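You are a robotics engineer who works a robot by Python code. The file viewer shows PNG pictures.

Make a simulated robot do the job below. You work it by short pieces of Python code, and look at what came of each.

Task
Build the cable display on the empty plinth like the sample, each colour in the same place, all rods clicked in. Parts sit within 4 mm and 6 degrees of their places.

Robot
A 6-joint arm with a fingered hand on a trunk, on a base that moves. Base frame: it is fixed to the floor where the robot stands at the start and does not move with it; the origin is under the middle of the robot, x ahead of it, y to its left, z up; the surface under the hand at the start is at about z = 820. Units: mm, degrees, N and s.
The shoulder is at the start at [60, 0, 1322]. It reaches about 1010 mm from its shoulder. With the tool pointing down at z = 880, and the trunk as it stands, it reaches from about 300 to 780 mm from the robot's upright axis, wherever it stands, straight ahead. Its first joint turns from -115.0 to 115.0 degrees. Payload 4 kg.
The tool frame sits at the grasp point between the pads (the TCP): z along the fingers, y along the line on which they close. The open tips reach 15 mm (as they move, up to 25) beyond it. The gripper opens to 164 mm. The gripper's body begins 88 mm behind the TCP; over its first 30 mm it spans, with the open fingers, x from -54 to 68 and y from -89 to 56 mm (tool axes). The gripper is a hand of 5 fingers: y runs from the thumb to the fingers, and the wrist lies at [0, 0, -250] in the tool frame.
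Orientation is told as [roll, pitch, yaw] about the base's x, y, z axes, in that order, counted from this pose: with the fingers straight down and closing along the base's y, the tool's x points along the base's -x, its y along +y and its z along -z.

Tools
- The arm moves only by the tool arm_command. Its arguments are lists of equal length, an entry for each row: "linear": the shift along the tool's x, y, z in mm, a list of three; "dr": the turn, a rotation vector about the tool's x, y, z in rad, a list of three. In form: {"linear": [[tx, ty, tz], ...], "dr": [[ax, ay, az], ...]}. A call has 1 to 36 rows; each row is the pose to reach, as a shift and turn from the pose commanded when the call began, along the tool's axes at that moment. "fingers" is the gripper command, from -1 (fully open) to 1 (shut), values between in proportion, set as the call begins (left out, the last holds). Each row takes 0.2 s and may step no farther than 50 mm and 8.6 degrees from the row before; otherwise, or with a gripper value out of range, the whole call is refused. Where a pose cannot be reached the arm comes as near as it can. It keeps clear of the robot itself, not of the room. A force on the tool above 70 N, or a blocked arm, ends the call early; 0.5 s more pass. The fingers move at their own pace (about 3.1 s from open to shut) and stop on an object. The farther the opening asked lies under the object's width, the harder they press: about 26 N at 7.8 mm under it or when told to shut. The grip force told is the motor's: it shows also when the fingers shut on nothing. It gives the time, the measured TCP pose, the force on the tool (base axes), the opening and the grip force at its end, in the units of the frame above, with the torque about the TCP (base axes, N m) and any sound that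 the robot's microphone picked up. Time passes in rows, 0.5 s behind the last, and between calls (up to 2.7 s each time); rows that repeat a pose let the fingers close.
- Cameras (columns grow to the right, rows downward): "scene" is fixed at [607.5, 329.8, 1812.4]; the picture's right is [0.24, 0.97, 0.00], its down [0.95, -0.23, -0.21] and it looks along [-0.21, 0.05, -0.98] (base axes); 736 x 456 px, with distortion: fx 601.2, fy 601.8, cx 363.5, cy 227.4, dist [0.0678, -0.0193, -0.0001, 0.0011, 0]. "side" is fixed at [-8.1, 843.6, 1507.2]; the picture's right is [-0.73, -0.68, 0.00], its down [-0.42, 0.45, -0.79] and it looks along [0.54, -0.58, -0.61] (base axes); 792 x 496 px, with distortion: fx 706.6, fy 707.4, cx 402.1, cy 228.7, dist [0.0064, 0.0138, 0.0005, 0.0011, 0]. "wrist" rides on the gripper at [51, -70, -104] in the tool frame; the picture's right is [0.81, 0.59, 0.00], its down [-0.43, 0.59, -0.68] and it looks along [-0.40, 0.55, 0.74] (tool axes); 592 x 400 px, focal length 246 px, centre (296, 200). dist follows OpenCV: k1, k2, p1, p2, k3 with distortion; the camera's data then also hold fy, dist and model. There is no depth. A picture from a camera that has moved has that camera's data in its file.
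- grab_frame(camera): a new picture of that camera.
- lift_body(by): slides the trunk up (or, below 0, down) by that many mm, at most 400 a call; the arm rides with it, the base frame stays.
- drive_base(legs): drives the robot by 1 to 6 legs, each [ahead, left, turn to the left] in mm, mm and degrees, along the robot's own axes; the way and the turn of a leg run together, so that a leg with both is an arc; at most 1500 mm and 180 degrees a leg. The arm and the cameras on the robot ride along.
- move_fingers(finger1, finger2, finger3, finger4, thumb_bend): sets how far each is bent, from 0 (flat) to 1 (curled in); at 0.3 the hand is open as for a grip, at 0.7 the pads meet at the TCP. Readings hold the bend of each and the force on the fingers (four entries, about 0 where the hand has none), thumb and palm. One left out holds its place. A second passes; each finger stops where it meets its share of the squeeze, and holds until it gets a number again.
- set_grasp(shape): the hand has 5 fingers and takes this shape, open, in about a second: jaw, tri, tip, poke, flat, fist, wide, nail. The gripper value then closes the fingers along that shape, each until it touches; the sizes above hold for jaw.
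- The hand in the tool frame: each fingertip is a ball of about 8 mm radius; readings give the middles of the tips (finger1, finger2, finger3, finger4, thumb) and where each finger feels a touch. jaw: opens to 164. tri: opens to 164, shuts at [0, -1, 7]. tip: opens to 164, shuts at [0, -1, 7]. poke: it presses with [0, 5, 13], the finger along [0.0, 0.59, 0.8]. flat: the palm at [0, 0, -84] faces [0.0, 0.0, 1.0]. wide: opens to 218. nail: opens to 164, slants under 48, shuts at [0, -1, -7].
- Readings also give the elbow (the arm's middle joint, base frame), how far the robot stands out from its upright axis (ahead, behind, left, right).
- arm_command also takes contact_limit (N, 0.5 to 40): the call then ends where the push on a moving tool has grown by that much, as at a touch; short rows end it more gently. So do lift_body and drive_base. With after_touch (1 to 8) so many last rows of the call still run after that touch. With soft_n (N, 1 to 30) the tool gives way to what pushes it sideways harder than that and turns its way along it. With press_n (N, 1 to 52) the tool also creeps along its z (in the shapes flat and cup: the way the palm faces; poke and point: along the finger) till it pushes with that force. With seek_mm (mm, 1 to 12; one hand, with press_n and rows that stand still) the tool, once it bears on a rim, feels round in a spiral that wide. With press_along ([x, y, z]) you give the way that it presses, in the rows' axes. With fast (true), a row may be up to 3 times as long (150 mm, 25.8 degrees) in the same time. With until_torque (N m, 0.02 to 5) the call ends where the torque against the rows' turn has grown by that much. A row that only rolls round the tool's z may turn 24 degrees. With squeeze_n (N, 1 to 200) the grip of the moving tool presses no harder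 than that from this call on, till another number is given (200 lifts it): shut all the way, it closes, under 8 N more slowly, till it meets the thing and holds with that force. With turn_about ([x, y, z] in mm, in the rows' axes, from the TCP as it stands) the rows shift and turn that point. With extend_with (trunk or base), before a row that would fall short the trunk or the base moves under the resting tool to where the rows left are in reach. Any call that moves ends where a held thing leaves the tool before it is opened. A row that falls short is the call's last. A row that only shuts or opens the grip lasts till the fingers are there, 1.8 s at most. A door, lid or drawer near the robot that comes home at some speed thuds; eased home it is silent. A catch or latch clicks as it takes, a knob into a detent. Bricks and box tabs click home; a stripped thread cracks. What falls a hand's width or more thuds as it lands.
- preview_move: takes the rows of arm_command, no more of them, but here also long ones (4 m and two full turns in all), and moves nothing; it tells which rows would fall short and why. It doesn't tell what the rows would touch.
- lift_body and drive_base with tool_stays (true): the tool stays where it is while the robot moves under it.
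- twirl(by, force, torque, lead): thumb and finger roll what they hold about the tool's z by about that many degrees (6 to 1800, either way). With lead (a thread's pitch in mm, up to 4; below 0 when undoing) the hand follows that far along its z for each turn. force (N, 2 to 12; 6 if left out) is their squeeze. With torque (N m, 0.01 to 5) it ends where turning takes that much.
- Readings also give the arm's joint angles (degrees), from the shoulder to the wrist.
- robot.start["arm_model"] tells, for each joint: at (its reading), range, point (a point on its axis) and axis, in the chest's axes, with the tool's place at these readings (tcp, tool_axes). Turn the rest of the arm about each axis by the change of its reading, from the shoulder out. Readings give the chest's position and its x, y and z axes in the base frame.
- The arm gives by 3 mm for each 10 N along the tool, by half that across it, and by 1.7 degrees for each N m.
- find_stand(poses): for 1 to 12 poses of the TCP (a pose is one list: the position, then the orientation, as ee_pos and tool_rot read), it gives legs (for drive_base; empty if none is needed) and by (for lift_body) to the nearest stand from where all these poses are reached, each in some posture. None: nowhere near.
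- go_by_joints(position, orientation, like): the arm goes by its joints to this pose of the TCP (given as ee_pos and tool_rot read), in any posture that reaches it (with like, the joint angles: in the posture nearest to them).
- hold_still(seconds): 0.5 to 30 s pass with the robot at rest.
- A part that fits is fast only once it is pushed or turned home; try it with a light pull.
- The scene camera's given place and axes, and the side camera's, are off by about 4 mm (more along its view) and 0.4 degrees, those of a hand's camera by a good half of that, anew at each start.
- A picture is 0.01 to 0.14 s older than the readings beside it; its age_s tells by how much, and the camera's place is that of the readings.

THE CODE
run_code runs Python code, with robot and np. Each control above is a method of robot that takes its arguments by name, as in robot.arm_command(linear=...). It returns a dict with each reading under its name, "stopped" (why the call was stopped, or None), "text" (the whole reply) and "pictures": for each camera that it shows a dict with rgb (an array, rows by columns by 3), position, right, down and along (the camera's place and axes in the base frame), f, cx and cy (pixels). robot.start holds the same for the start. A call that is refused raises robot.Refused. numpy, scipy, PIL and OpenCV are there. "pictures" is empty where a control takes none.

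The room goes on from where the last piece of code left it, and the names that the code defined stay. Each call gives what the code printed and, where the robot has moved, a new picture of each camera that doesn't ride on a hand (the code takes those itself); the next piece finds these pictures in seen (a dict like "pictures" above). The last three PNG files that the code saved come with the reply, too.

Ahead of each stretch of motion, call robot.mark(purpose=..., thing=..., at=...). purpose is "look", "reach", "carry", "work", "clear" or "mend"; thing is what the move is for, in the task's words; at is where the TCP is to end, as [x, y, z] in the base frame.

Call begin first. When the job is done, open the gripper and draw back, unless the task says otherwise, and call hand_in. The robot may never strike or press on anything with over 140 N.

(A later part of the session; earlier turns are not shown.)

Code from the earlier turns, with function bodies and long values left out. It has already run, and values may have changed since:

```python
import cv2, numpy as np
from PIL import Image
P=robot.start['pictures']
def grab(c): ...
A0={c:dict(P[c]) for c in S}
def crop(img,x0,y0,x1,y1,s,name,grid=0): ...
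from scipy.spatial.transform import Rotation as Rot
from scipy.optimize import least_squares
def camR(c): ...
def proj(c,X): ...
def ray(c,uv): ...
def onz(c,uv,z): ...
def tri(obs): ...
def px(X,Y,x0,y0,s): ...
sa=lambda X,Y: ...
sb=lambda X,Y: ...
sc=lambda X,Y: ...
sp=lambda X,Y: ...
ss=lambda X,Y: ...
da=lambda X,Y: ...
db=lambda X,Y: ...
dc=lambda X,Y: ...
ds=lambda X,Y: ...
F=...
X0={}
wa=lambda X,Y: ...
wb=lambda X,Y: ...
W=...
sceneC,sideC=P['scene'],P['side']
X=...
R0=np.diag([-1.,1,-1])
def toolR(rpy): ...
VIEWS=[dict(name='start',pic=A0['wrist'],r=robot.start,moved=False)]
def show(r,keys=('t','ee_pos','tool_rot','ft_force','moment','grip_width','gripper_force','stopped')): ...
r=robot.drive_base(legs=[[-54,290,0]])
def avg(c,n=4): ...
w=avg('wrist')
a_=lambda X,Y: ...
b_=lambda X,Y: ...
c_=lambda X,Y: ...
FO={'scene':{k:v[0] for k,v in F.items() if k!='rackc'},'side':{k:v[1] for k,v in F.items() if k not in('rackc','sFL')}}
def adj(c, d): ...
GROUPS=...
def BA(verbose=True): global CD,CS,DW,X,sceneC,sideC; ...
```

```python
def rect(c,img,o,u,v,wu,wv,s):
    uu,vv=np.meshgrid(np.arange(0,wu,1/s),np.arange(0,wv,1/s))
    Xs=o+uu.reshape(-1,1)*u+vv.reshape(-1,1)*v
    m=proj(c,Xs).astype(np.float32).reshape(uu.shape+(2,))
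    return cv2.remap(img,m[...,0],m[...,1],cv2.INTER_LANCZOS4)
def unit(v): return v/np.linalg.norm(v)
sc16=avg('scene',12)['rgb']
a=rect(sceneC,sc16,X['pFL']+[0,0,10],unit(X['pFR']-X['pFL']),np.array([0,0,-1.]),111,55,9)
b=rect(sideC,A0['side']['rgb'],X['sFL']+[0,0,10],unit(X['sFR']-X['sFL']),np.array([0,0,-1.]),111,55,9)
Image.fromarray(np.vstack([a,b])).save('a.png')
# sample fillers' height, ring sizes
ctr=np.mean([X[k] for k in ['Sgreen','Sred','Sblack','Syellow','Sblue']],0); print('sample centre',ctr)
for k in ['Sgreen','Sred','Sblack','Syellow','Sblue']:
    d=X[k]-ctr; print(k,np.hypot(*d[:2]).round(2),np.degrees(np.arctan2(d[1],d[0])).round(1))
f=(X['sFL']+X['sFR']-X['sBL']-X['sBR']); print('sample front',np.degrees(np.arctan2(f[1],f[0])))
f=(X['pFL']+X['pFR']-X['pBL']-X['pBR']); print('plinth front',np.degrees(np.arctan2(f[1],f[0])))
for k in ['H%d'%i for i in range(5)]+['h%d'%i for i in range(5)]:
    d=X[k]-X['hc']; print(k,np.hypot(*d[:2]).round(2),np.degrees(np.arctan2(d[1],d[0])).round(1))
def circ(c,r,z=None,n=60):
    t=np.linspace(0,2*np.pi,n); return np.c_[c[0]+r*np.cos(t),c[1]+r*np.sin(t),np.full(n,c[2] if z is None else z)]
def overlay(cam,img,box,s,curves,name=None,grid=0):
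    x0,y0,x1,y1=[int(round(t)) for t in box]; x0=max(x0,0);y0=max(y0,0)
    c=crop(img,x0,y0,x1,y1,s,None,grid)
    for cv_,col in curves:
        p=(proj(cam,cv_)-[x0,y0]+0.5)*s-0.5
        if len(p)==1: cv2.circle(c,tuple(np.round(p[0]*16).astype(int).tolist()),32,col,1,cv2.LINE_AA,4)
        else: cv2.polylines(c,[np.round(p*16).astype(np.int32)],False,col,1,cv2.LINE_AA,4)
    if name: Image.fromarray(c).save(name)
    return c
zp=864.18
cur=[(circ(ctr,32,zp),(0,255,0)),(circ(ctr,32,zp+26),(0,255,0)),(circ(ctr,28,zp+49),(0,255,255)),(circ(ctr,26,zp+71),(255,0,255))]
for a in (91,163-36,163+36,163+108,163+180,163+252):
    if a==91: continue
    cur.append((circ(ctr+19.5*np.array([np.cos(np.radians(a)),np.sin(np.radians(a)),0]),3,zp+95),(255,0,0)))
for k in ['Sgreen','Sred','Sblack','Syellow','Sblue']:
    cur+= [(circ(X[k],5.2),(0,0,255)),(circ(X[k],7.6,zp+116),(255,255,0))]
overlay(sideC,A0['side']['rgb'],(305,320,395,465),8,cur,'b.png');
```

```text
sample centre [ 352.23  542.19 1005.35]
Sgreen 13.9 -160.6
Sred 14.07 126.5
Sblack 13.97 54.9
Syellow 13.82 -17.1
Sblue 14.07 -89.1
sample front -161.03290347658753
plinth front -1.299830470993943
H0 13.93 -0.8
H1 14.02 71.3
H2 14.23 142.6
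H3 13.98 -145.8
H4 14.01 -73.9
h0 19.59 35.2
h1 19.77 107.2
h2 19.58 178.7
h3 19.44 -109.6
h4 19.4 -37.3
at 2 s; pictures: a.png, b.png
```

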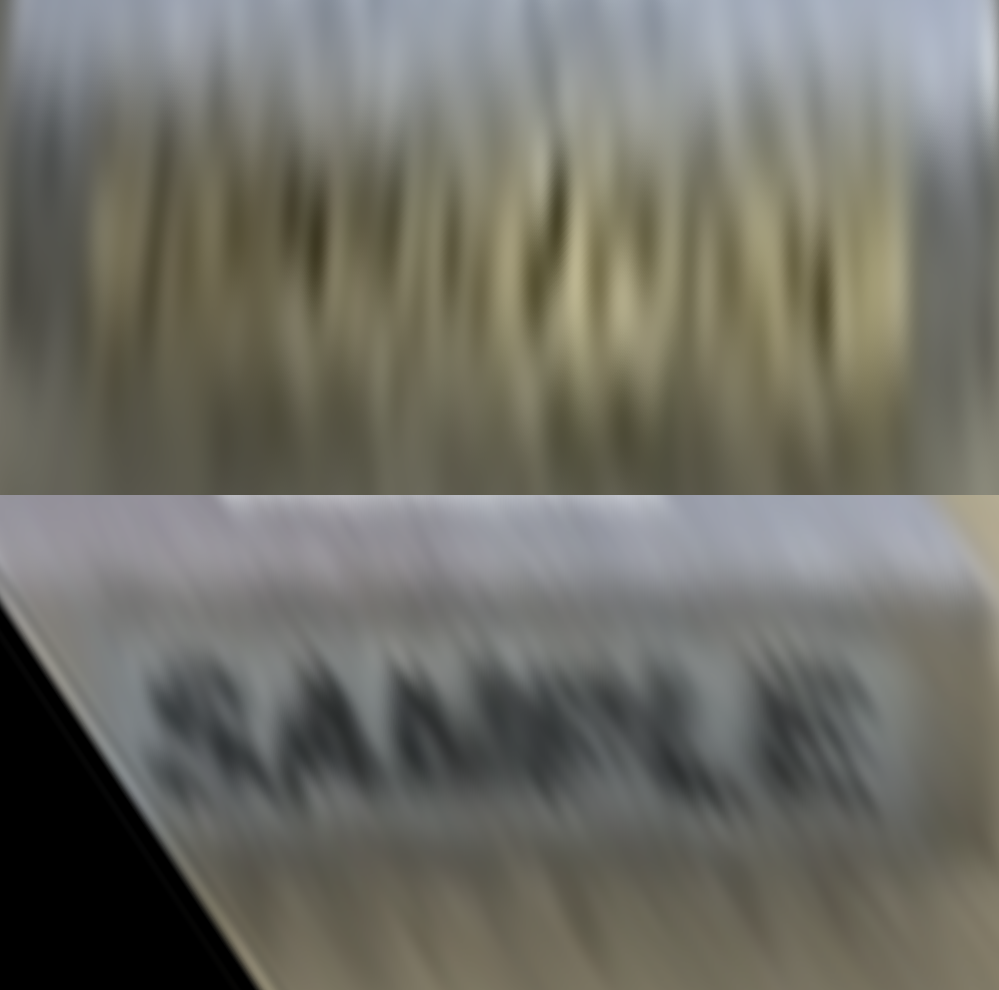

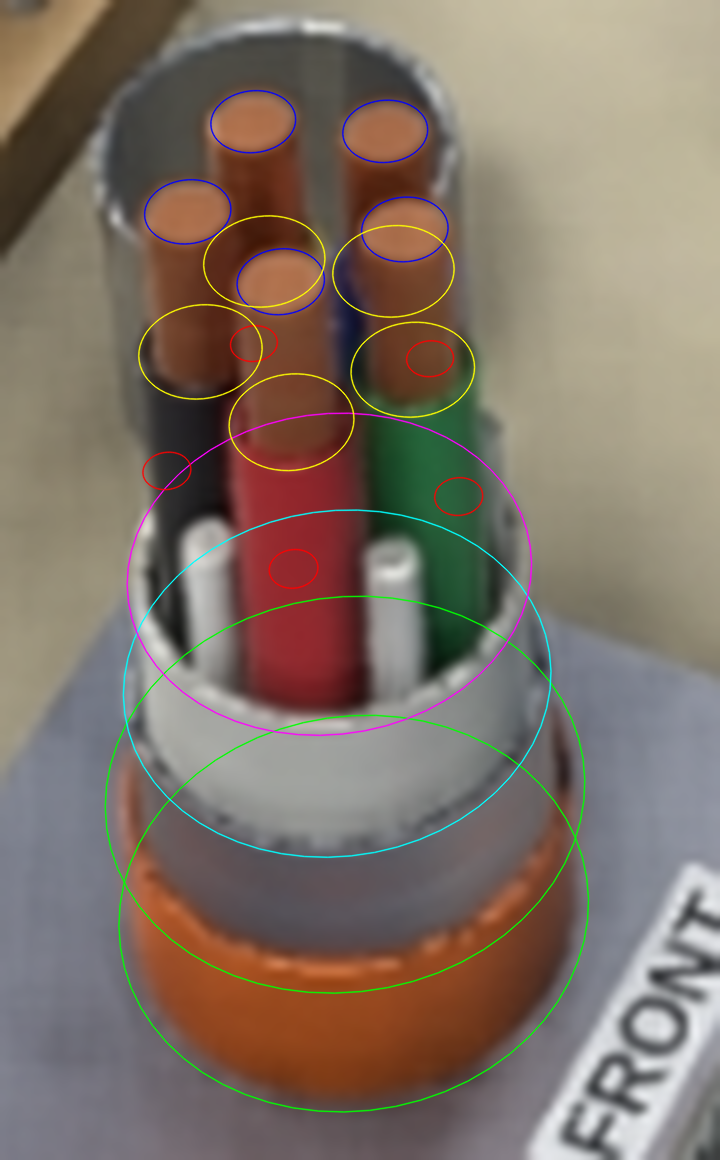

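```python
# nominal hand-eye from the start readings
_R=toolR(robot.start['tool_rot']); 
HE_t=np.array([51.,-70,-104])
def _he():
    al=unit(np.array([-0.40,0.55,0.74]))
    return _R.T@camR(P['wrist']).T
HE_R=_he(); print(HE_R.T.round(4), _R.T@(P['wrist']['position']-robot.start['ee_pos']))
def pose_from_cam(p):
    R=camR(p).T@HE_R.T; return p['position']-R@HE_t,R
def now():
    return pose_from_cam(grab('wrist'))
def gv(wd): return float(np.clip(1-2*wd/164,-1,1))
def smooth_path(pts,rad=25):
    pts=[np.array(p,float) for p in pts]; out=[pts[0]]
    for i in range(1,len(pts)-1):
        a,b,c=pts[i-1],pts[i],pts[i+1]
        ri=rad[i-1] if hasattr(rad,'__len__') else rad
        la,lc=np.linalg.norm(b-a),np.linalg.norm(c-b)
        p0=b-(b-a)/la*min(ri,la*(0.5 if i>1 else 1)); p1=b+(c-b)/lc*min(ri,lc*(0.5 if i<len(pts)-2 else 1))
        for t in np.linspace(0,1,12): out.append((1-t)**2*p0+2*t*(1-t)*b+t*t*p1)
    out.append(pts[-1]); out=np.array(out)
    s=np.r_[0,np.cumsum(np.linalg.norm(np.diff(out,axis=0),axis=1))]
    return out,s
def plan(pts,p0,v=36,rad=25,nmin=2,v0=10,v1=7,acc=12):
    path,s=smooth_path([p0]+list(pts),rad); L=s[-1]
    n=nmin
    while True:
        i=np.arange(n); st=np.minimum(np.minimum(v0+acc*i,v1+acc*(n-1-i)),v)
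        if st.sum()>=L: break
        n+=1
    d=np.cumsum(st)/st.sum()*L
    return np.c_[[np.interp(d,s,path[:,k]) for k in range(3)]].T
LOG=[]
def send(poss,Rs,p0,Rc,**kw):
    lin=[(Rc.T@(p-p0)).tolist() for p in poss]
    dr=[Rot.from_matrix(Rc.T@R).as_rotvec().tolist() for R in Rs]
    r=robot.arm_command(linear=lin,dr=dr,**kw); LOG.append(r); globals()['last']=r
    return r
YAW=-190
RT=toolR([0,0,YAW])
p0,Rc=now(); print(p0,Rot.from_matrix(Rc@R0).as_euler('xyz',degrees=True))
tgt=X['w0']+[0,0,52]
n=25
i=np.arange(n); st=np.minimum(np.minimum(3+2.8*i,3+2.8*(n-1-i)),8.4); fr=np.cumsum(st)/st.sum(); print(st.sum())
t=(i+1)/n; e=t*t*(3-2*t); exy=np.clip(t*1.25,0,1); exy=exy*exy*(3-2*exy)
poss=np.c_[p0[0]+(tgt[0]-p0[0])*exy,p0[1]+(tgt[1]-p0[1])*exy,p0[2]+(tgt[2]-p0[2])*e**1.3]
lin=[(Rc.T@(p-p0)).tolist() for p in poss]
dr=[[0,0,float(np.radians(190*f))] for f in fr]
print(robot.preview_move(linear=lin,dr=dr)['text'])
```

```text
[[ 0.81  0.59  0.  ]
 [-0.43  0.6  -0.68]
 [-0.4   0.55  0.74]] [  50.98  -69.9  -103.51]
[ 446.19  433.06 1167.99] [-0.01  0.22  0.09]
194.00000000000003
every row is in reach
fingertips at the last pose, as now bent (base frame): [[628.0, 422.0, 991.0], [578.0, 328.0, 992.0], [474.0, 347.0, 992.0], [460.0, 452.0, 991.0], [555.0, 498.0, 991.0]]
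at 2 s; pictures: scene, side
```

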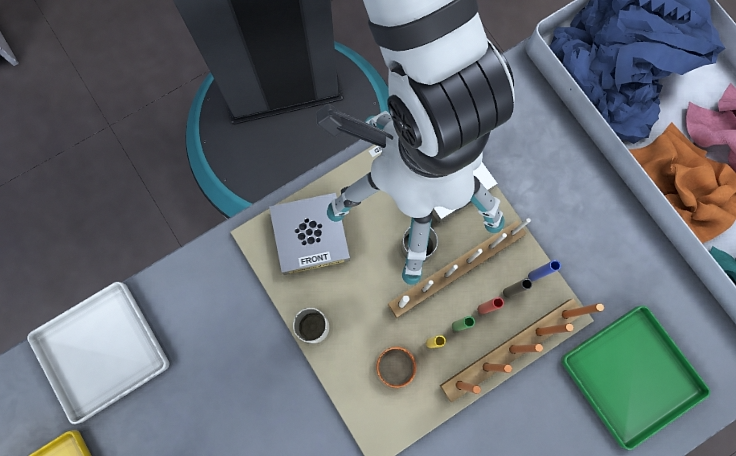

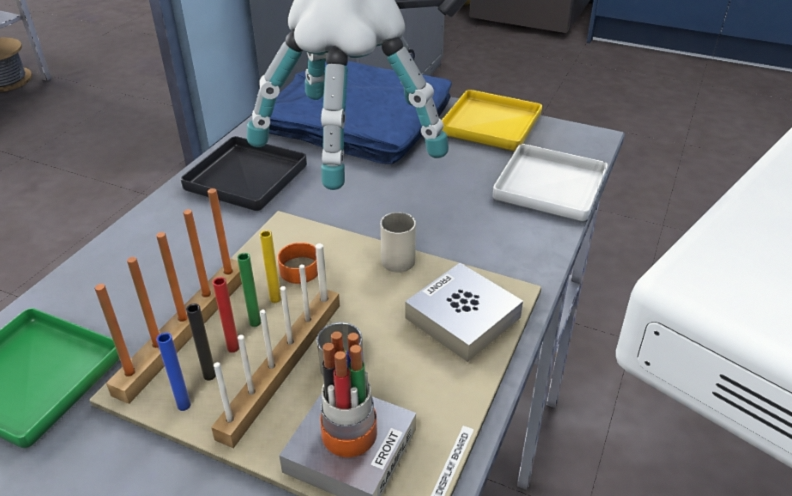

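```python
tgt=X['w0']+[0,0,90]
poss=np.c_[p0[0]+(tgt[0]-p0[0])*exy,p0[1]+(tgt[1]-p0[1])*exy,p0[2]+(tgt[2]-p0[2])*e**1.3]
lin=[(Rc.T@(p-p0)).tolist() for p in poss]
robot.mark(purpose='reach',thing='centre filler rod',at=tgt.round(1).tolist())
r=robot.arm_command(linear=lin,dr=dr,fingers=gv(70)); last=r
print(r['text']); print(tgt)
w=avg('wrist'); pp,RR=pose_from_cam(w); print(pp,Rot.from_matrix(RR@R0).as_euler('xyz',degrees=True))
VIEWS.append(dict(name='v2',pic=w,r=r,moved=True,scene=avg('scene'),side=avg('side')))
crop(w['rgb'],0,0,592,400,2,'a.png',50)
crop(w['rgb'],220,110,380,250,7,'b.png',10);
```

```text
t: 8.1
ee_pos: [540.0, 409.6, 1036.4]
tool_rot: [0.3, 0.1, 169.9]
ft_force: [-0.6, 0.3, 0.2]
moment: [0.01, 0.02, 0.02]
grip_width: 69.0
gripper_force: 0.0
shape: jaw
bend: [0.53, 0.53, 0.53, 0.53, 0.53]
finger forces: [0.1, 0.0, 0.0, 0.0, 0.1, 0.1]
fingertips: [[39.6, -13.4, 7.0], [25.2, 35.1, 7.0], [-24.9, 34.7, 6.7], [-39.1, -12.6, 7.0], [0.0, -42.8, 6.9]]
joint angles: [-12.6, 39.1, 0.0, 100.6, -0.2, 40.2, 112.8]
elbow: [253.1, 346.3, 1570.7]
joints allow a turn about the tool's z of: [60.0, -280.0]
trunk travel left (down, up): [-850.0, 140.0]
robot x, y, heading: [-50.8, 289.9, -0.1]
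stands out: [679.0, 329.0, 308.0, 308.0]
chest position: [-51.8, 293.0, 1321.6]
chest axes: [[1.0, -0.0017, -0.0017], [0.0017, 1.0, -0.0013], [0.0017, 0.0013, 1.0]]
[ 539.75  412.56 1035.84]
[ 540.33  407.8  1037.71] [  0.43   0.13 170.01]
at 8 s; pictures: scene, side, a.png, b.png
```

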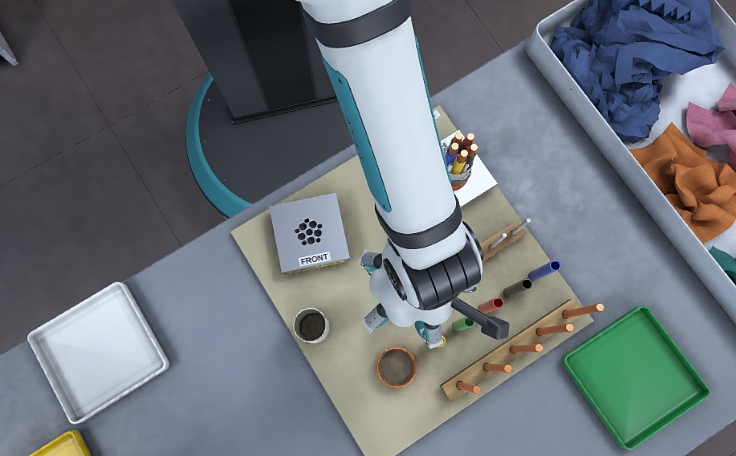

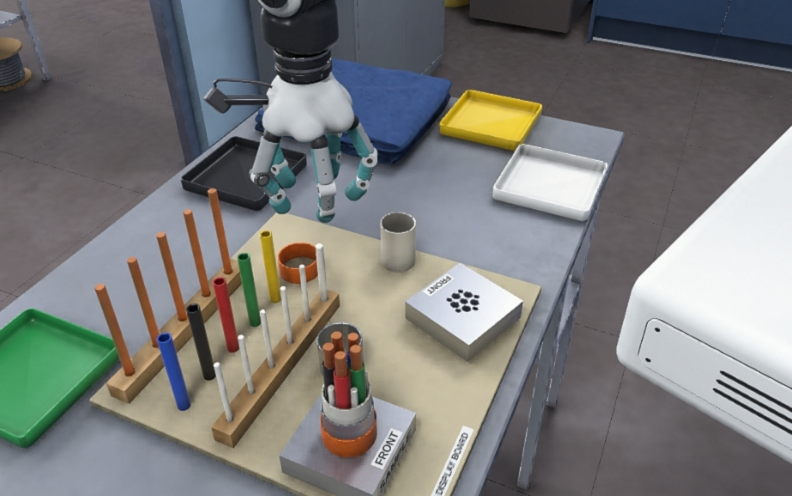

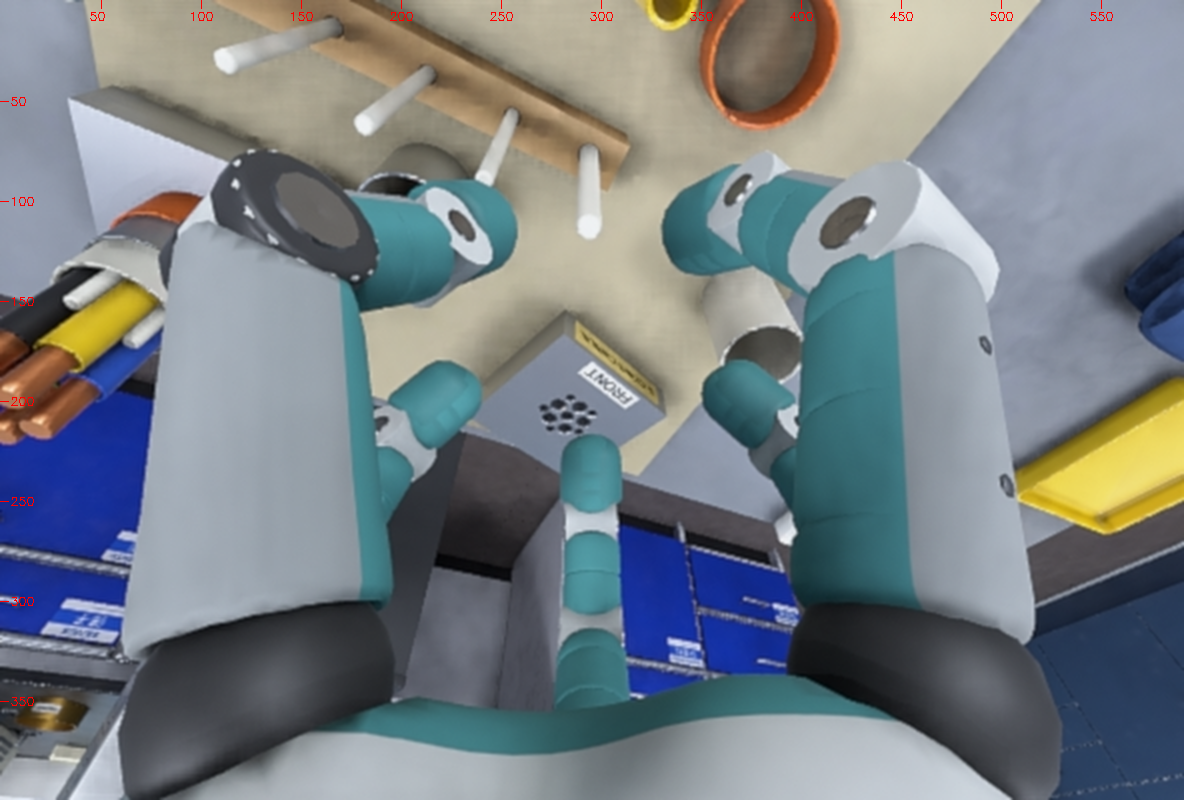

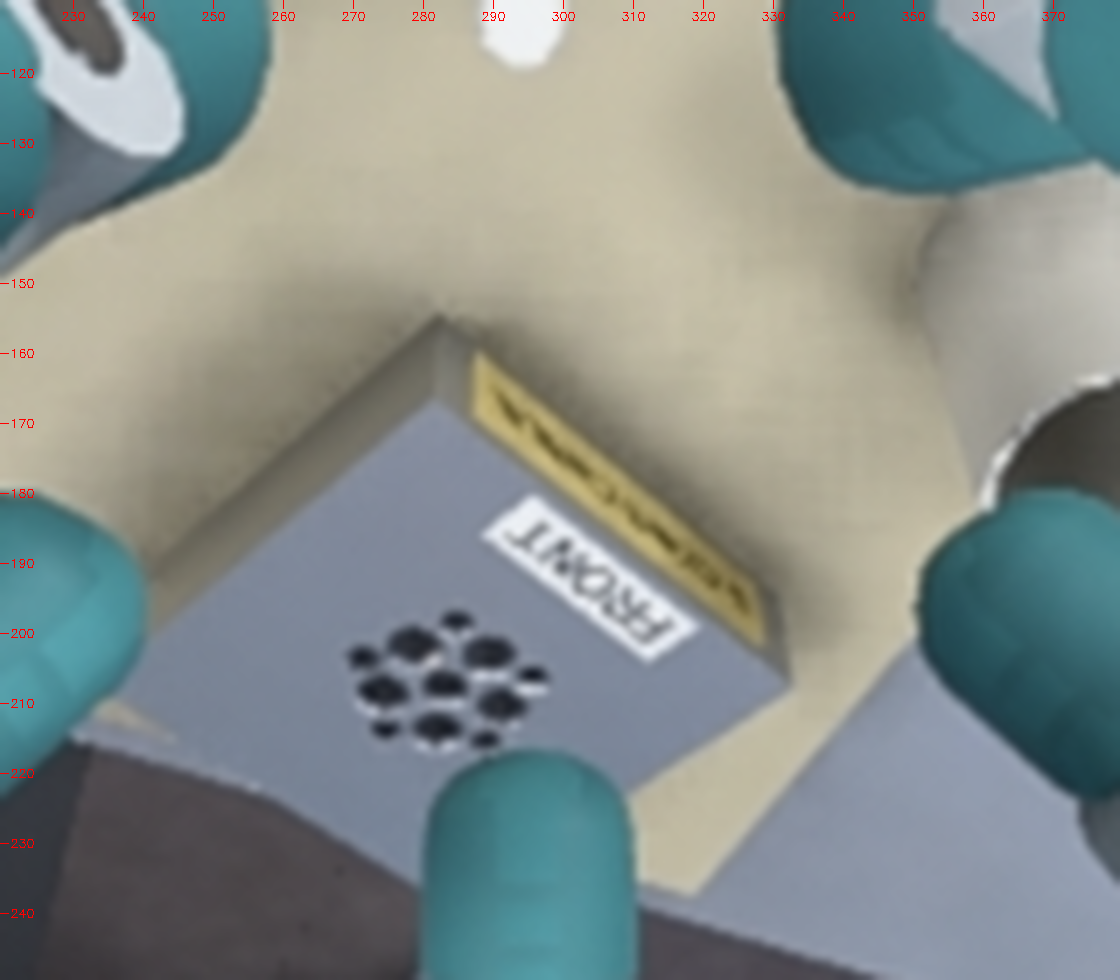

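```python
print(r['pictures'].keys())
if 'wrist' in r['pictures']: print(pose_from_cam(r['pictures']['wrist'])[0])
wc=adj(w,DW)
a=rect(wc,w['rgb'],X['pFL']+[0,0,10],unit(X['pFR']-X['pFL']),np.array([0,0,-1.]),111,55,5)
Image.fromarray(a).save('a.png')
crop(w['rgb'],95,0,320,130,6,'b.png',10)
crop(w['rgb'],0,30,120,230,6,'c.png',10);
```

```text
dict_keys([])
at 8 s; pictures: a.png, b.png, c.png
```

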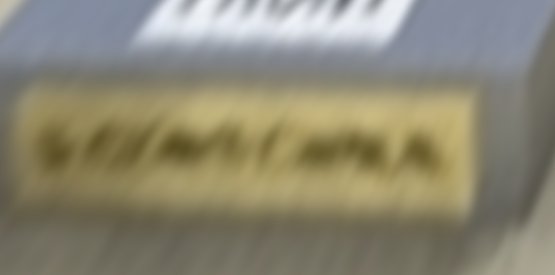

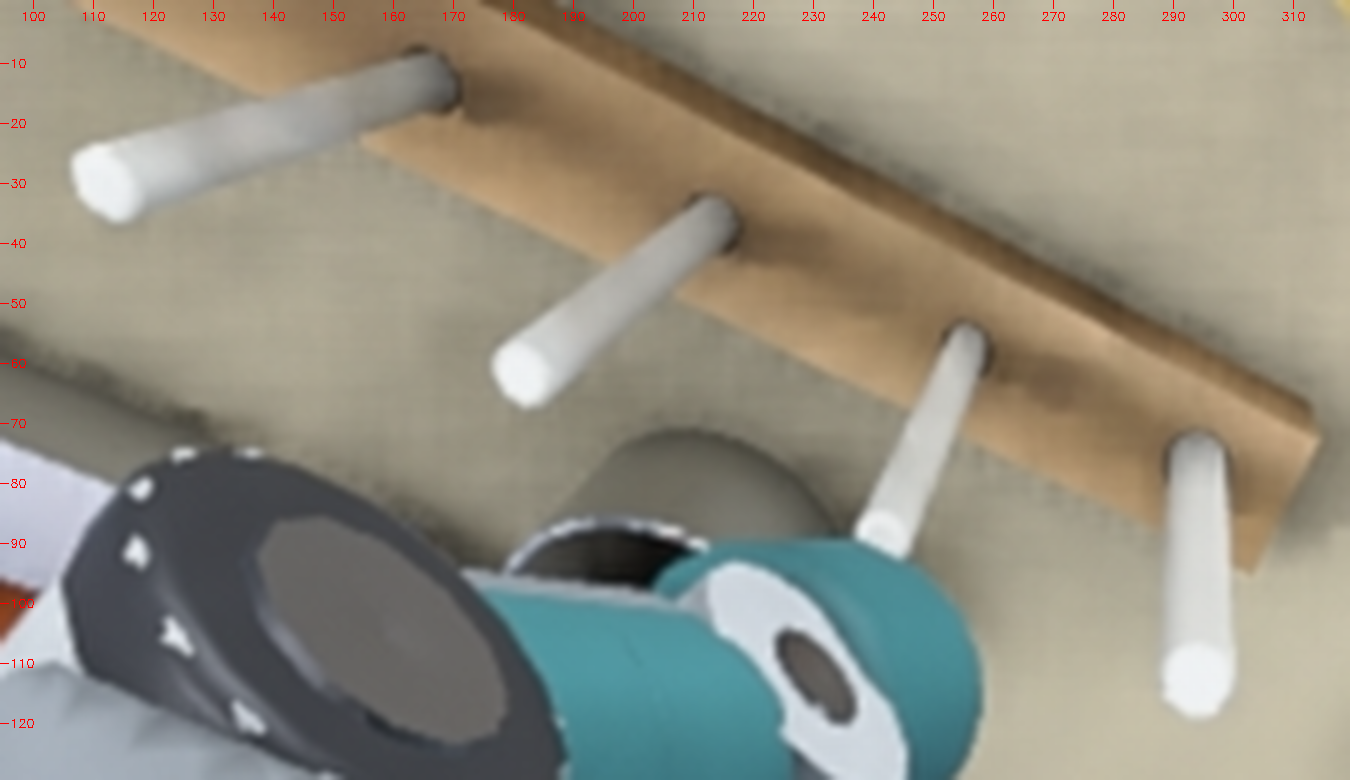

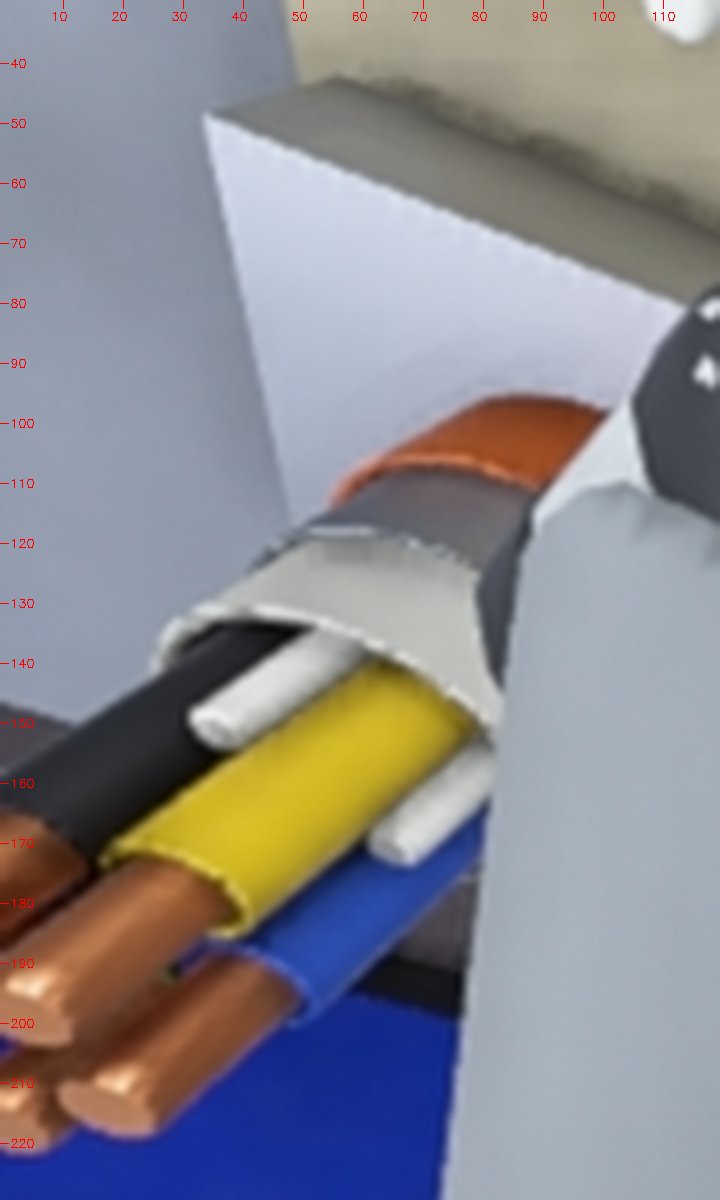

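```python
a_=lambda X,Y:px(X,Y,220,110,7); b_=lambda X,Y:px(X,Y,95,0,6); c_=lambda X,Y:px(X,Y,0,30,6)
VIEWS[2]['obs']={'w0':b_(1198,681),'w2':b_(521,374),'w3':b_(104,182),'pFR':a_(436,401),'pFL':a_(793,685),'hc':a_(445,684),
'H0':a_(488,653),'H1':a_(411,644),'H2':a_(383,690),'H3':a_(435,727),'H4':a_(503,705),'h0':a_(457,621),'h1':a_(364,657),'h2':a_(386,729),'h3':a_(486,740),'h4':a_(533,676),
'sBL':c_(203,114),'Sblue':c_(104,1110)}
FO['side'].pop('sBL',None)
import inspect
def BA(verbose=True,sig=(.6,.1)):
    names=[k for k in X0 if k!='rackc']; nv=len(VIEWS)
    def unpack(x):
        return x[:6],x[6:12],x[12:18],x[18:18+6*nv].reshape(nv,6),dict(zip(names,x[18+6*nv:].reshape(-1,3)))
    def res(x,det=False):
        ds_,dd_,dw,dv,X=unpack(x); out=[]; D={}
        for nm,c,d in (('scene',P['scene'],ds_),('side',P['side'],dd_)):
            ks=list(FO[nm]); e=proj(adj(c,d),[X[k] for k in ks])-np.array([FO[nm][k] for k in ks]); out.append(e.ravel()/0.2); D[nm]=(ks,e)
            out.append(d/[3,3,5,.3,.3,.3])
        out.append(dw/[1.5,1.5,2.5,.2,.2,.2])
        for v,d in zip(VIEWS,dv):
            ks=list(v['obs']); e=proj(adj(adj(v['pic'],d),dw),[X[k] for k in ks])-np.array([v['obs'][k] for k in ks]); out.append(e.ravel()/0.25); D[v['name']]=(ks,e)
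            out.append(d/np.repeat(sig,3))
        for g in GROUPS:
            z=np.array([X[k][2] for k in g]); out.append((z-z.mean())/0.1)
        return D if det else np.concatenate(out)
    x0=np.r_[np.zeros(18+6*nv),np.ravel([X0[k] for k in names])]
    s=least_squares(res,x0,loss='soft_l1',f_scale=2)
    global CS,CD,DW,X,sceneC,sideC,DV
    CS,CD,DW,DV,X=unpack(s.x); sceneC=adj(P['scene'],CS); sideC=adj(P['side'],CD)
    cov=np.linalg.inv(s.jac.T@s.jac); sd=unpack(np.sqrt(np.diag(cov)))
    if verbose:
        print('scene',CS,'side',CD,'\nwrist',DW,'+-',sd[2]); print(DV)
        for n,(ks,e) in res(s.x,True).items(): print(n,'rms',np.sqrt((e**2).mean()).round(2),[(k,x.round(2).tolist()) for k,x in zip(ks,e) if np.abs(x).max()>.45])
        for k in ['w0','w5','cu0','cu4','hc','yellow','Sblue']: print(k,X[k],sd[4][k])
BA()
pp,RR=pose_from_cam(adj(w,DV[2])); print('tool',pp,Rot.from_matrix(RR@R0).as_euler('xyz',degrees=True))
def sph(c,Xc,r):
    d=unit(Xc-c['position']); u=unit(np.cross(d,[0.3,0.2,1])); v=np.cross(d,u); t=np.linspace(0,2*np.pi,40)
    return Xc+r*(np.outer(np.cos(t),u)+np.outer(np.sin(t),v))
wc=adj(adj(w,DV[2]),DW)
tips=pp+np.array(r['fingertips'])@RR.T
overlay(wc,w['rgb'],(190,70,410,260),5,[(sph(wc,t,8),(255,0,0)) for t in tips],'a.png')
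overlay(sideC,VIEWS[2]['side']['rgb'],(245,140,385,260),8,[(sph(sideC,t,8),(255,0,0)) for t in tips],'b.png')
overlay(sceneC,VIEWS[2]['scene']['rgb'],(345,235,465,360),8,[(sph(sceneC,t,8),(255,0,0)) for t in tips],'c.png');
```

```text
scene [ 0.29  0.57  0.23 -0.1   0.13 -0.14] side [-0.3  -5.4  -5.24 -0.2   0.01 -0.19] 
wrist [-0.46 -0.54  2.73 -0.1   0.17 -0.  ] +- [0.58 1.24 1.38 0.08 0.11 0.11]
[[ 0.42  0.06 -0.24 -0.07  0.14 -0.1 ]
 [-0.43  0.14  0.03  0.03 -0.06  0.1 ]
 [-0.07 -0.28  0.36  0.01 -0.02  0.  ]]
scene rms 0.13 [('sBL', [-0.64, -0.01])]
side rms 0.1 []
start rms 0.19 [('pFR', [-0.42, -0.68])]
drive rms 0.22 [('sBL', [-0.04, -0.51]), ('grey', [-0.22, 0.88])]
v2 rms 0.2 [('pFR', [-0.6, -0.41])]
w0 [541.14 410.92 946.95] [0.54 0.52 1.99]
w5 [471.9  614.67 946.94] [0.73 0.92 1.99]
cu0 [680.91 466.52 992.67] [0.77 0.71 1.97]
cu4 [616.72 655.86 992.67] [0.84 1.06 1.97]
hc [394.59 294.36 865.53] [0.64 0.6  2.1 ]
yellow [609.79 442.27 946.97] [0.65 0.62 2.01]
Sblue [ 354.55  526.56 1006.42] [0.72 0.75 1.91]
tool [ 540.24  407.88 1037.23] [  0.41   0.13 169.99]
at 8 s; pictures: a.png, b.png, c.png
```

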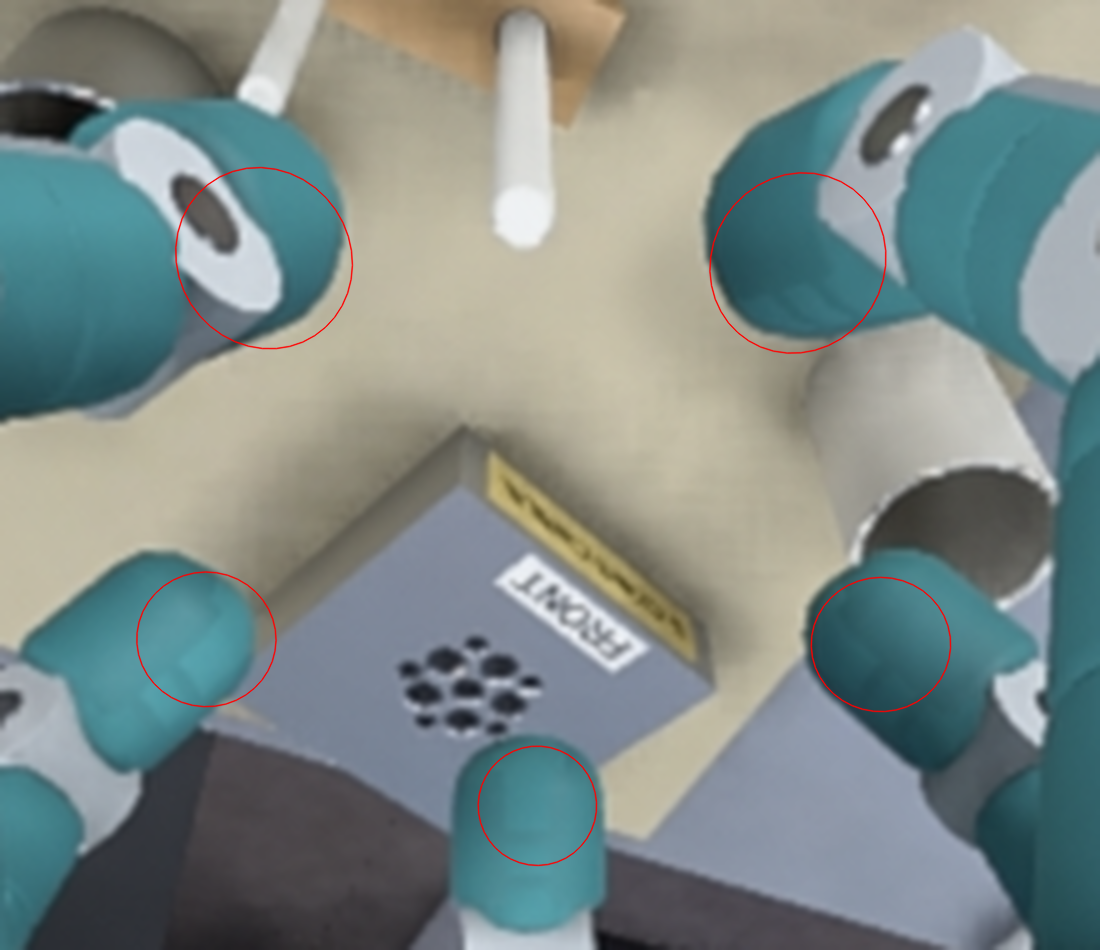

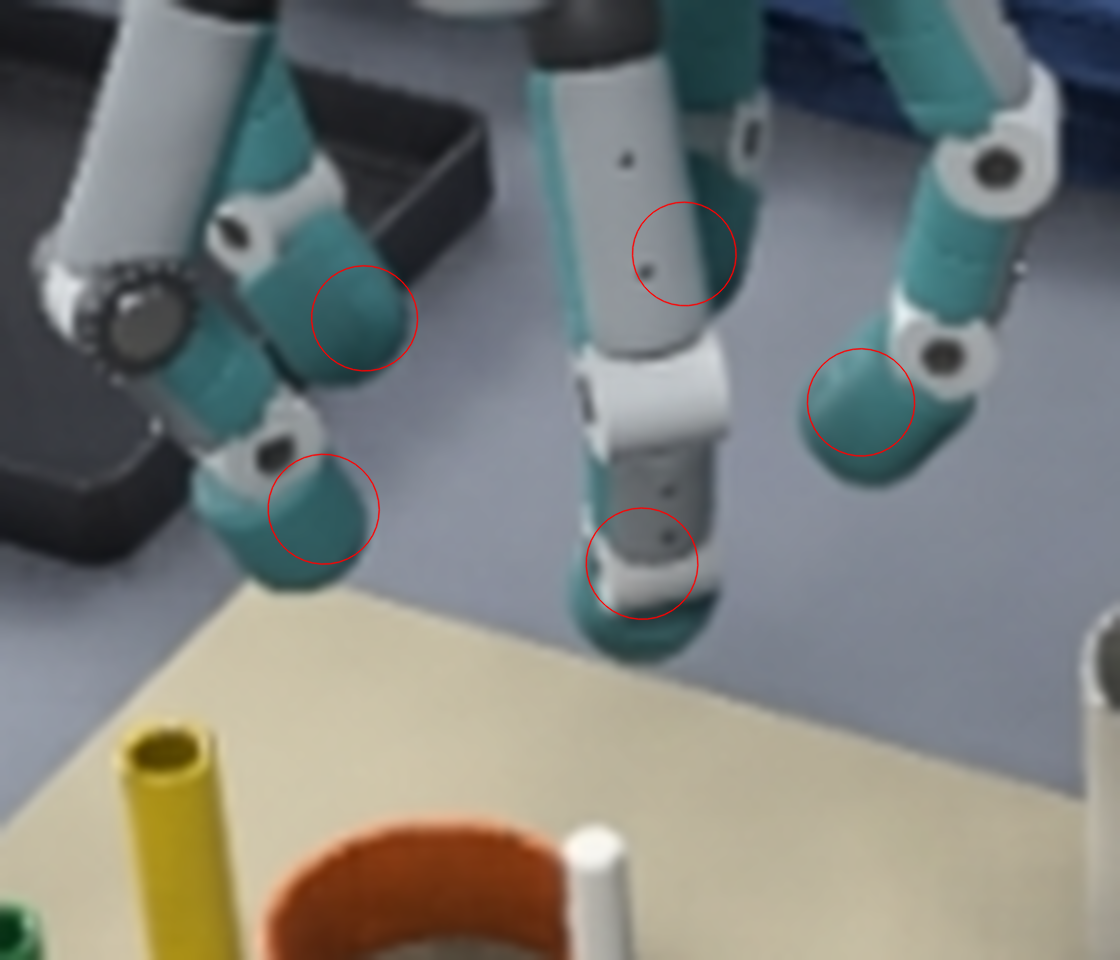

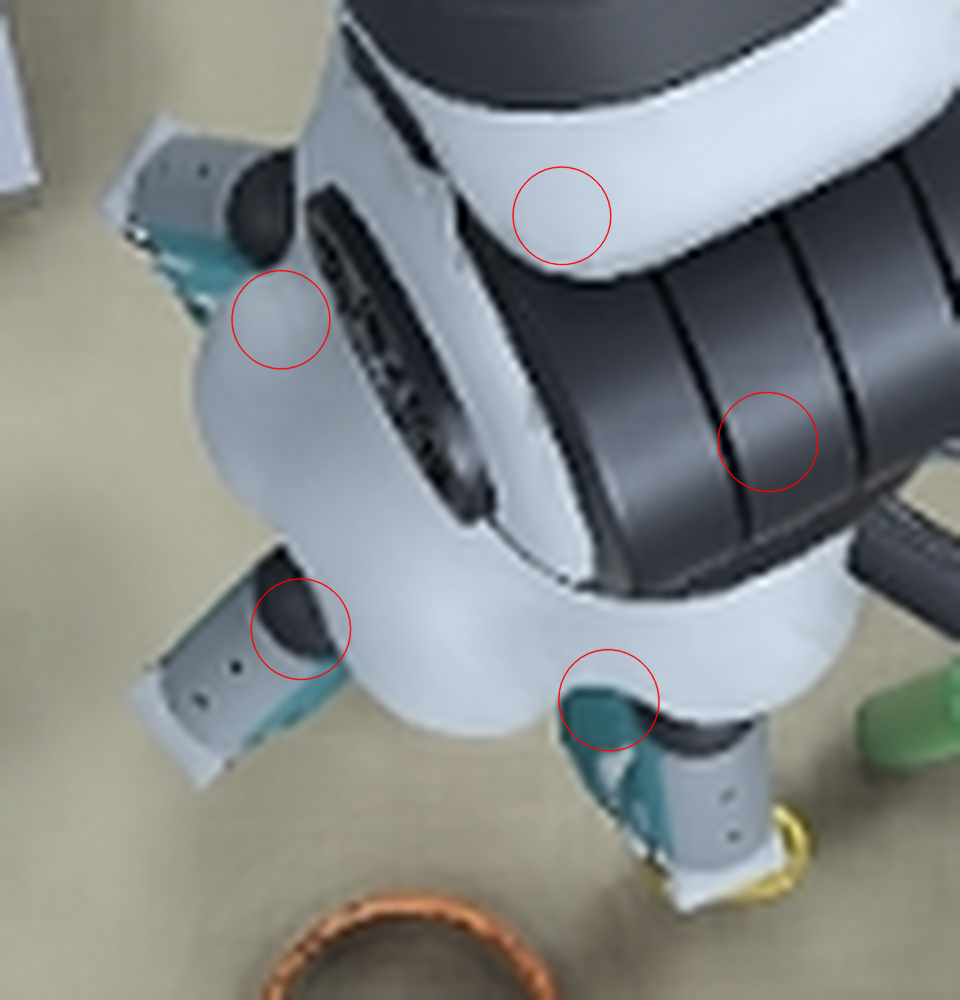

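```python
def rpy(R): return Rot.from_matrix(R@R0).as_euler('xyz',degrees=True)
def go(pts,R1=None,p0=None,Rc=None,v=36,rad=25,nmin=2,hold=0,v0=10,v1=7,acc=12,**kw):
    if p0 is None: p0,Rc=now()
    R1=RT if R1 is None else R1
    ang=np.degrees(Rot.from_matrix(Rc.T@R1).magnitude())
    poss=plan(pts,p0,v=v,rad=rad,nmin=max(nmin,int(np.ceil(ang/5))),v0=v0,v1=v1,acc=acc); n=len(poss)
    rv=Rot.from_matrix(Rc.T@R1).as_rotvec(); t=np.arange(1,n+1)/n; e=t*t*(3-2*t)
    Rs=[Rc@Rot.from_rotvec(rv*f).as_matrix() for f in e]
    poss=list(poss)+[poss[-1]]*hold; Rs+= [Rs[-1]]*hold
    return send(poss,Rs,p0,Rc,**kw)
def brief(r):
    ks=['t','ee_pos','tool_rot','ft_force','moment','grip_width','gripper_force','stopped']
    print(' | '.join(f"{k}: {r.get(k)}" for k in ks))
    for k in r:
        if k not in robot.start and not k.startswith('joints allow'): print('  ',k,':',r[k])
    p,R=now(); print('   cam pose',p,rpy(R))
g=X['w0']+[0,0,-2]
robot.mark(purpose='reach',thing='centre filler rod',at=g.round(1).tolist())
r=go([g+[0,0,40],g],fingers=gv(24),v=20,v0=6,v1=5,acc=5)
brief(r); print(g,r['fingertips'])
w=avg('wrist'); sd=avg('side')
pp,RR=pose_from_cam(w); wc=adj(w,DW); tips=pp+np.array(r['fingertips'])@RR.T
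overlay(wc,w['rgb'],(220,100,370,250),7,[(sph(wc,t,8),(255,0,0)) for t in tips]+[(circ(X['w0'],4.5),(0,0,255))],'a.png',10)
overlay(sideC,sd['rgb'],(270,200,370,310),9,[(sph(sideC,t,8),(255,0,0)) for t in tips],'b.png',10);
```

```text
t: 10.1 | ee_pos: [540.6, 413.7, 943.4] | tool_rot: [-0.2, -0.1, 170.0] | ft_force: [0.0, 0.7, 0.5] | moment: [0.01, -0.01, 0.02] | grip_width: 24.2 | gripper_force: 0.1 | stopped: None
   cam pose [541.1  414.53 945.91] [ -0.06  -0.09 170.02]
[541.14 410.92 944.95] [[18.7, -6.1, 6.5], [11.3, 16.1, 6.0], [-11.3, 15.7, 5.7], [-18.4, -6.2, 5.8], [-0.3, -20.1, 6.5]]
at 10 s; pictures: scene, side, a.png, b.png
```

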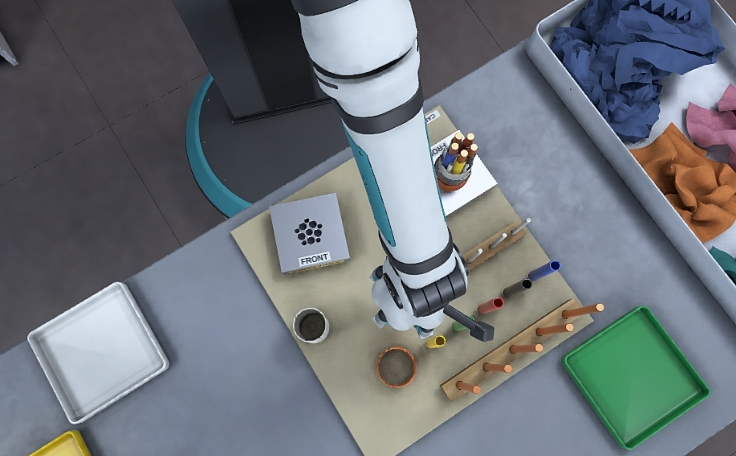

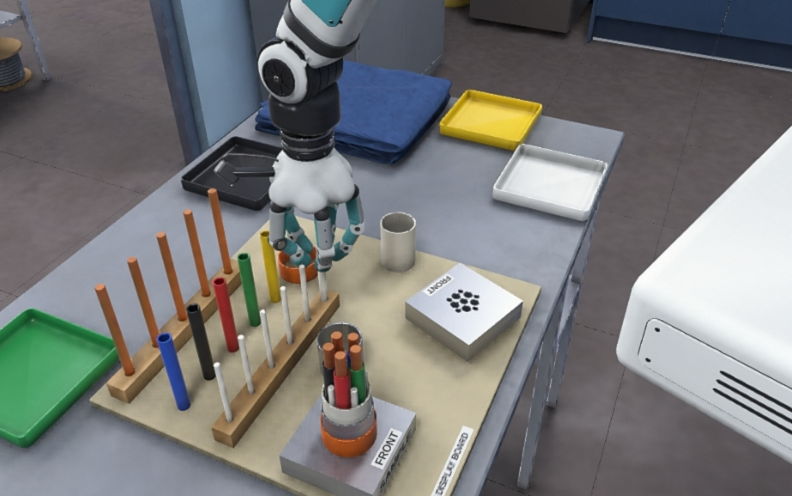

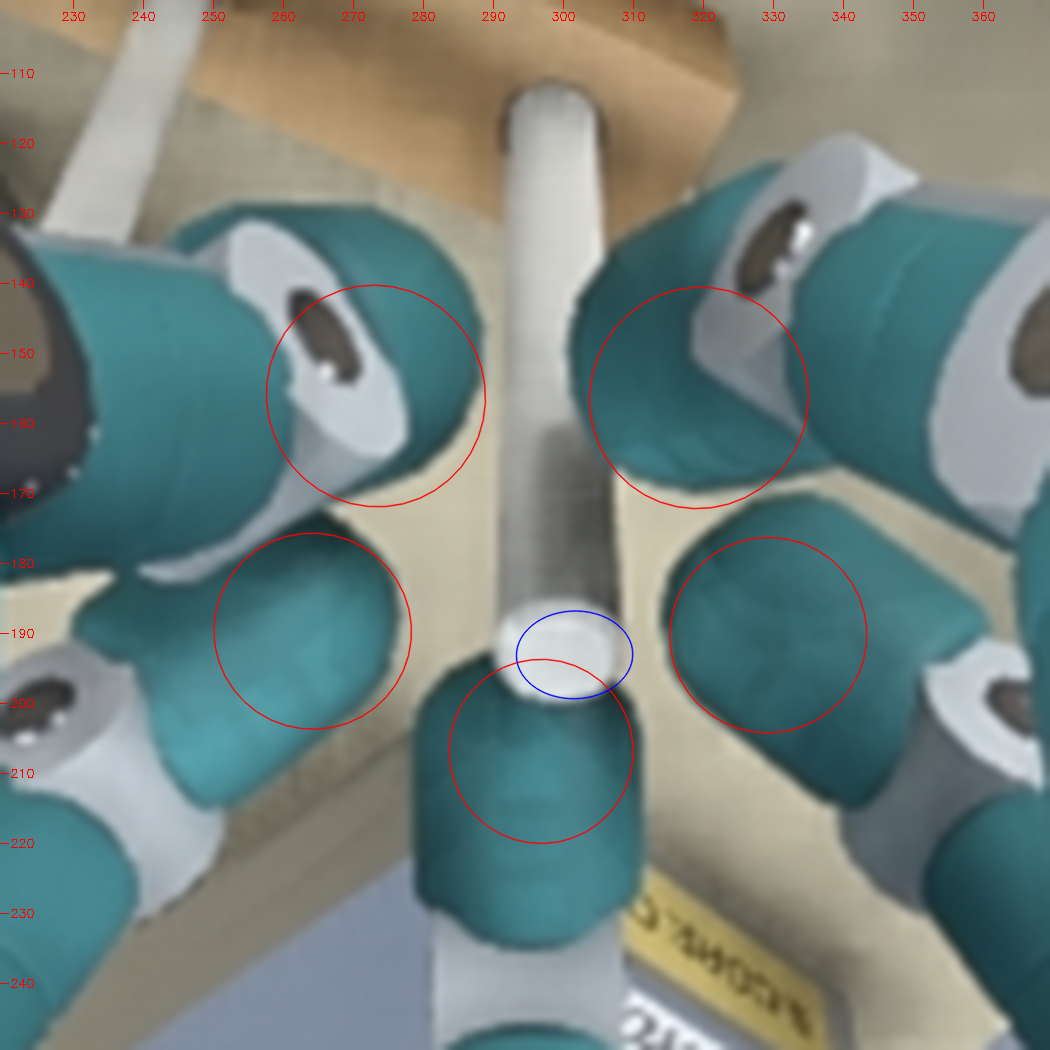

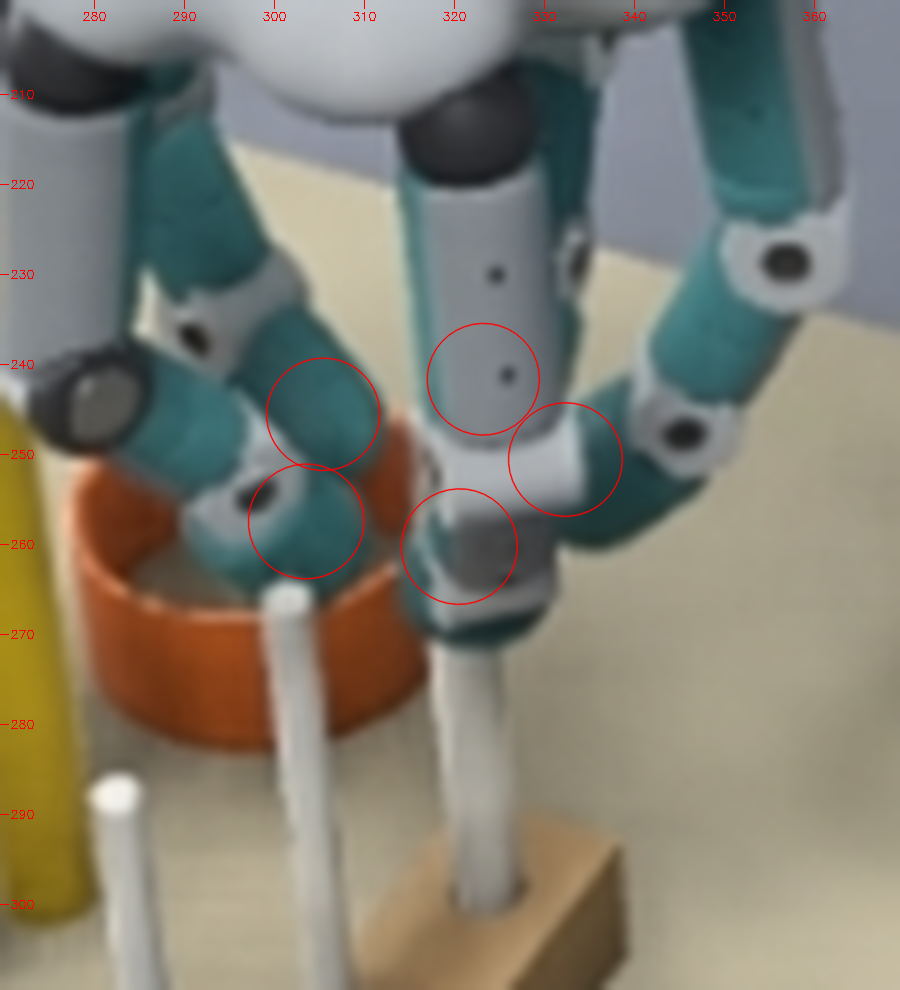

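```python
p,R=now(); print(p,rpy(R))
w2=avg('wrist'); print(np.abs(w2['rgb'].astype(float)-w['rgb']).mean())
print(last['text'])
crop(w2['rgb'],0,0,592,400,2,'a.png',50)
crop(w2['rgb'],220,100,370,250,7,'b.png',10);
```

```text
[541.1  414.53 945.91] [ -0.06  -0.09 170.02]
0.8778772522522522
t: 10.1
ee_pos: [540.6, 413.7, 943.4]
tool_rot: [-0.2, -0.1, 170.0]
ft_force: [0.0, 0.7, 0.5]
moment: [0.01, -0.01, 0.02]
grip_width: 24.2
gripper_force: 0.1
shape: jaw
bend: [0.64, 0.65, 0.65, 0.65, 0.64]
finger forces: [0.1, 0.1, 0.1, 0.1, 0.0, 0.1]
fingertips: [[18.7, -6.1, 6.5], [11.3, 16.1, 6.0], [-11.3, 15.7, 5.7], [-18.4, -6.2, 5.8], [-0.3, -20.1, 6.5]]
joint angles: [-12.9, 50.5, 0.0, 97.3, 0.5, 32.1, 112.5]
elbow: [295.7, 357.6, 1514.4]
joints allow a turn about the tool's z of: [60.0, -280.0]
trunk travel left (down, up): [-850.0, 140.0]
robot x, y, heading: [-50.9, 289.9, -0.1]
stands out: [680.0, 329.0, 308.0, 308.0]
chest position: [-51.5, 293.0, 1321.6]
chest axes: [[1.0, -0.0017, -0.0019], [0.0017, 1.0, -0.0014], [0.002, 0.0014, 1.0]]
at 10 s; pictures: a.png, b.png
```

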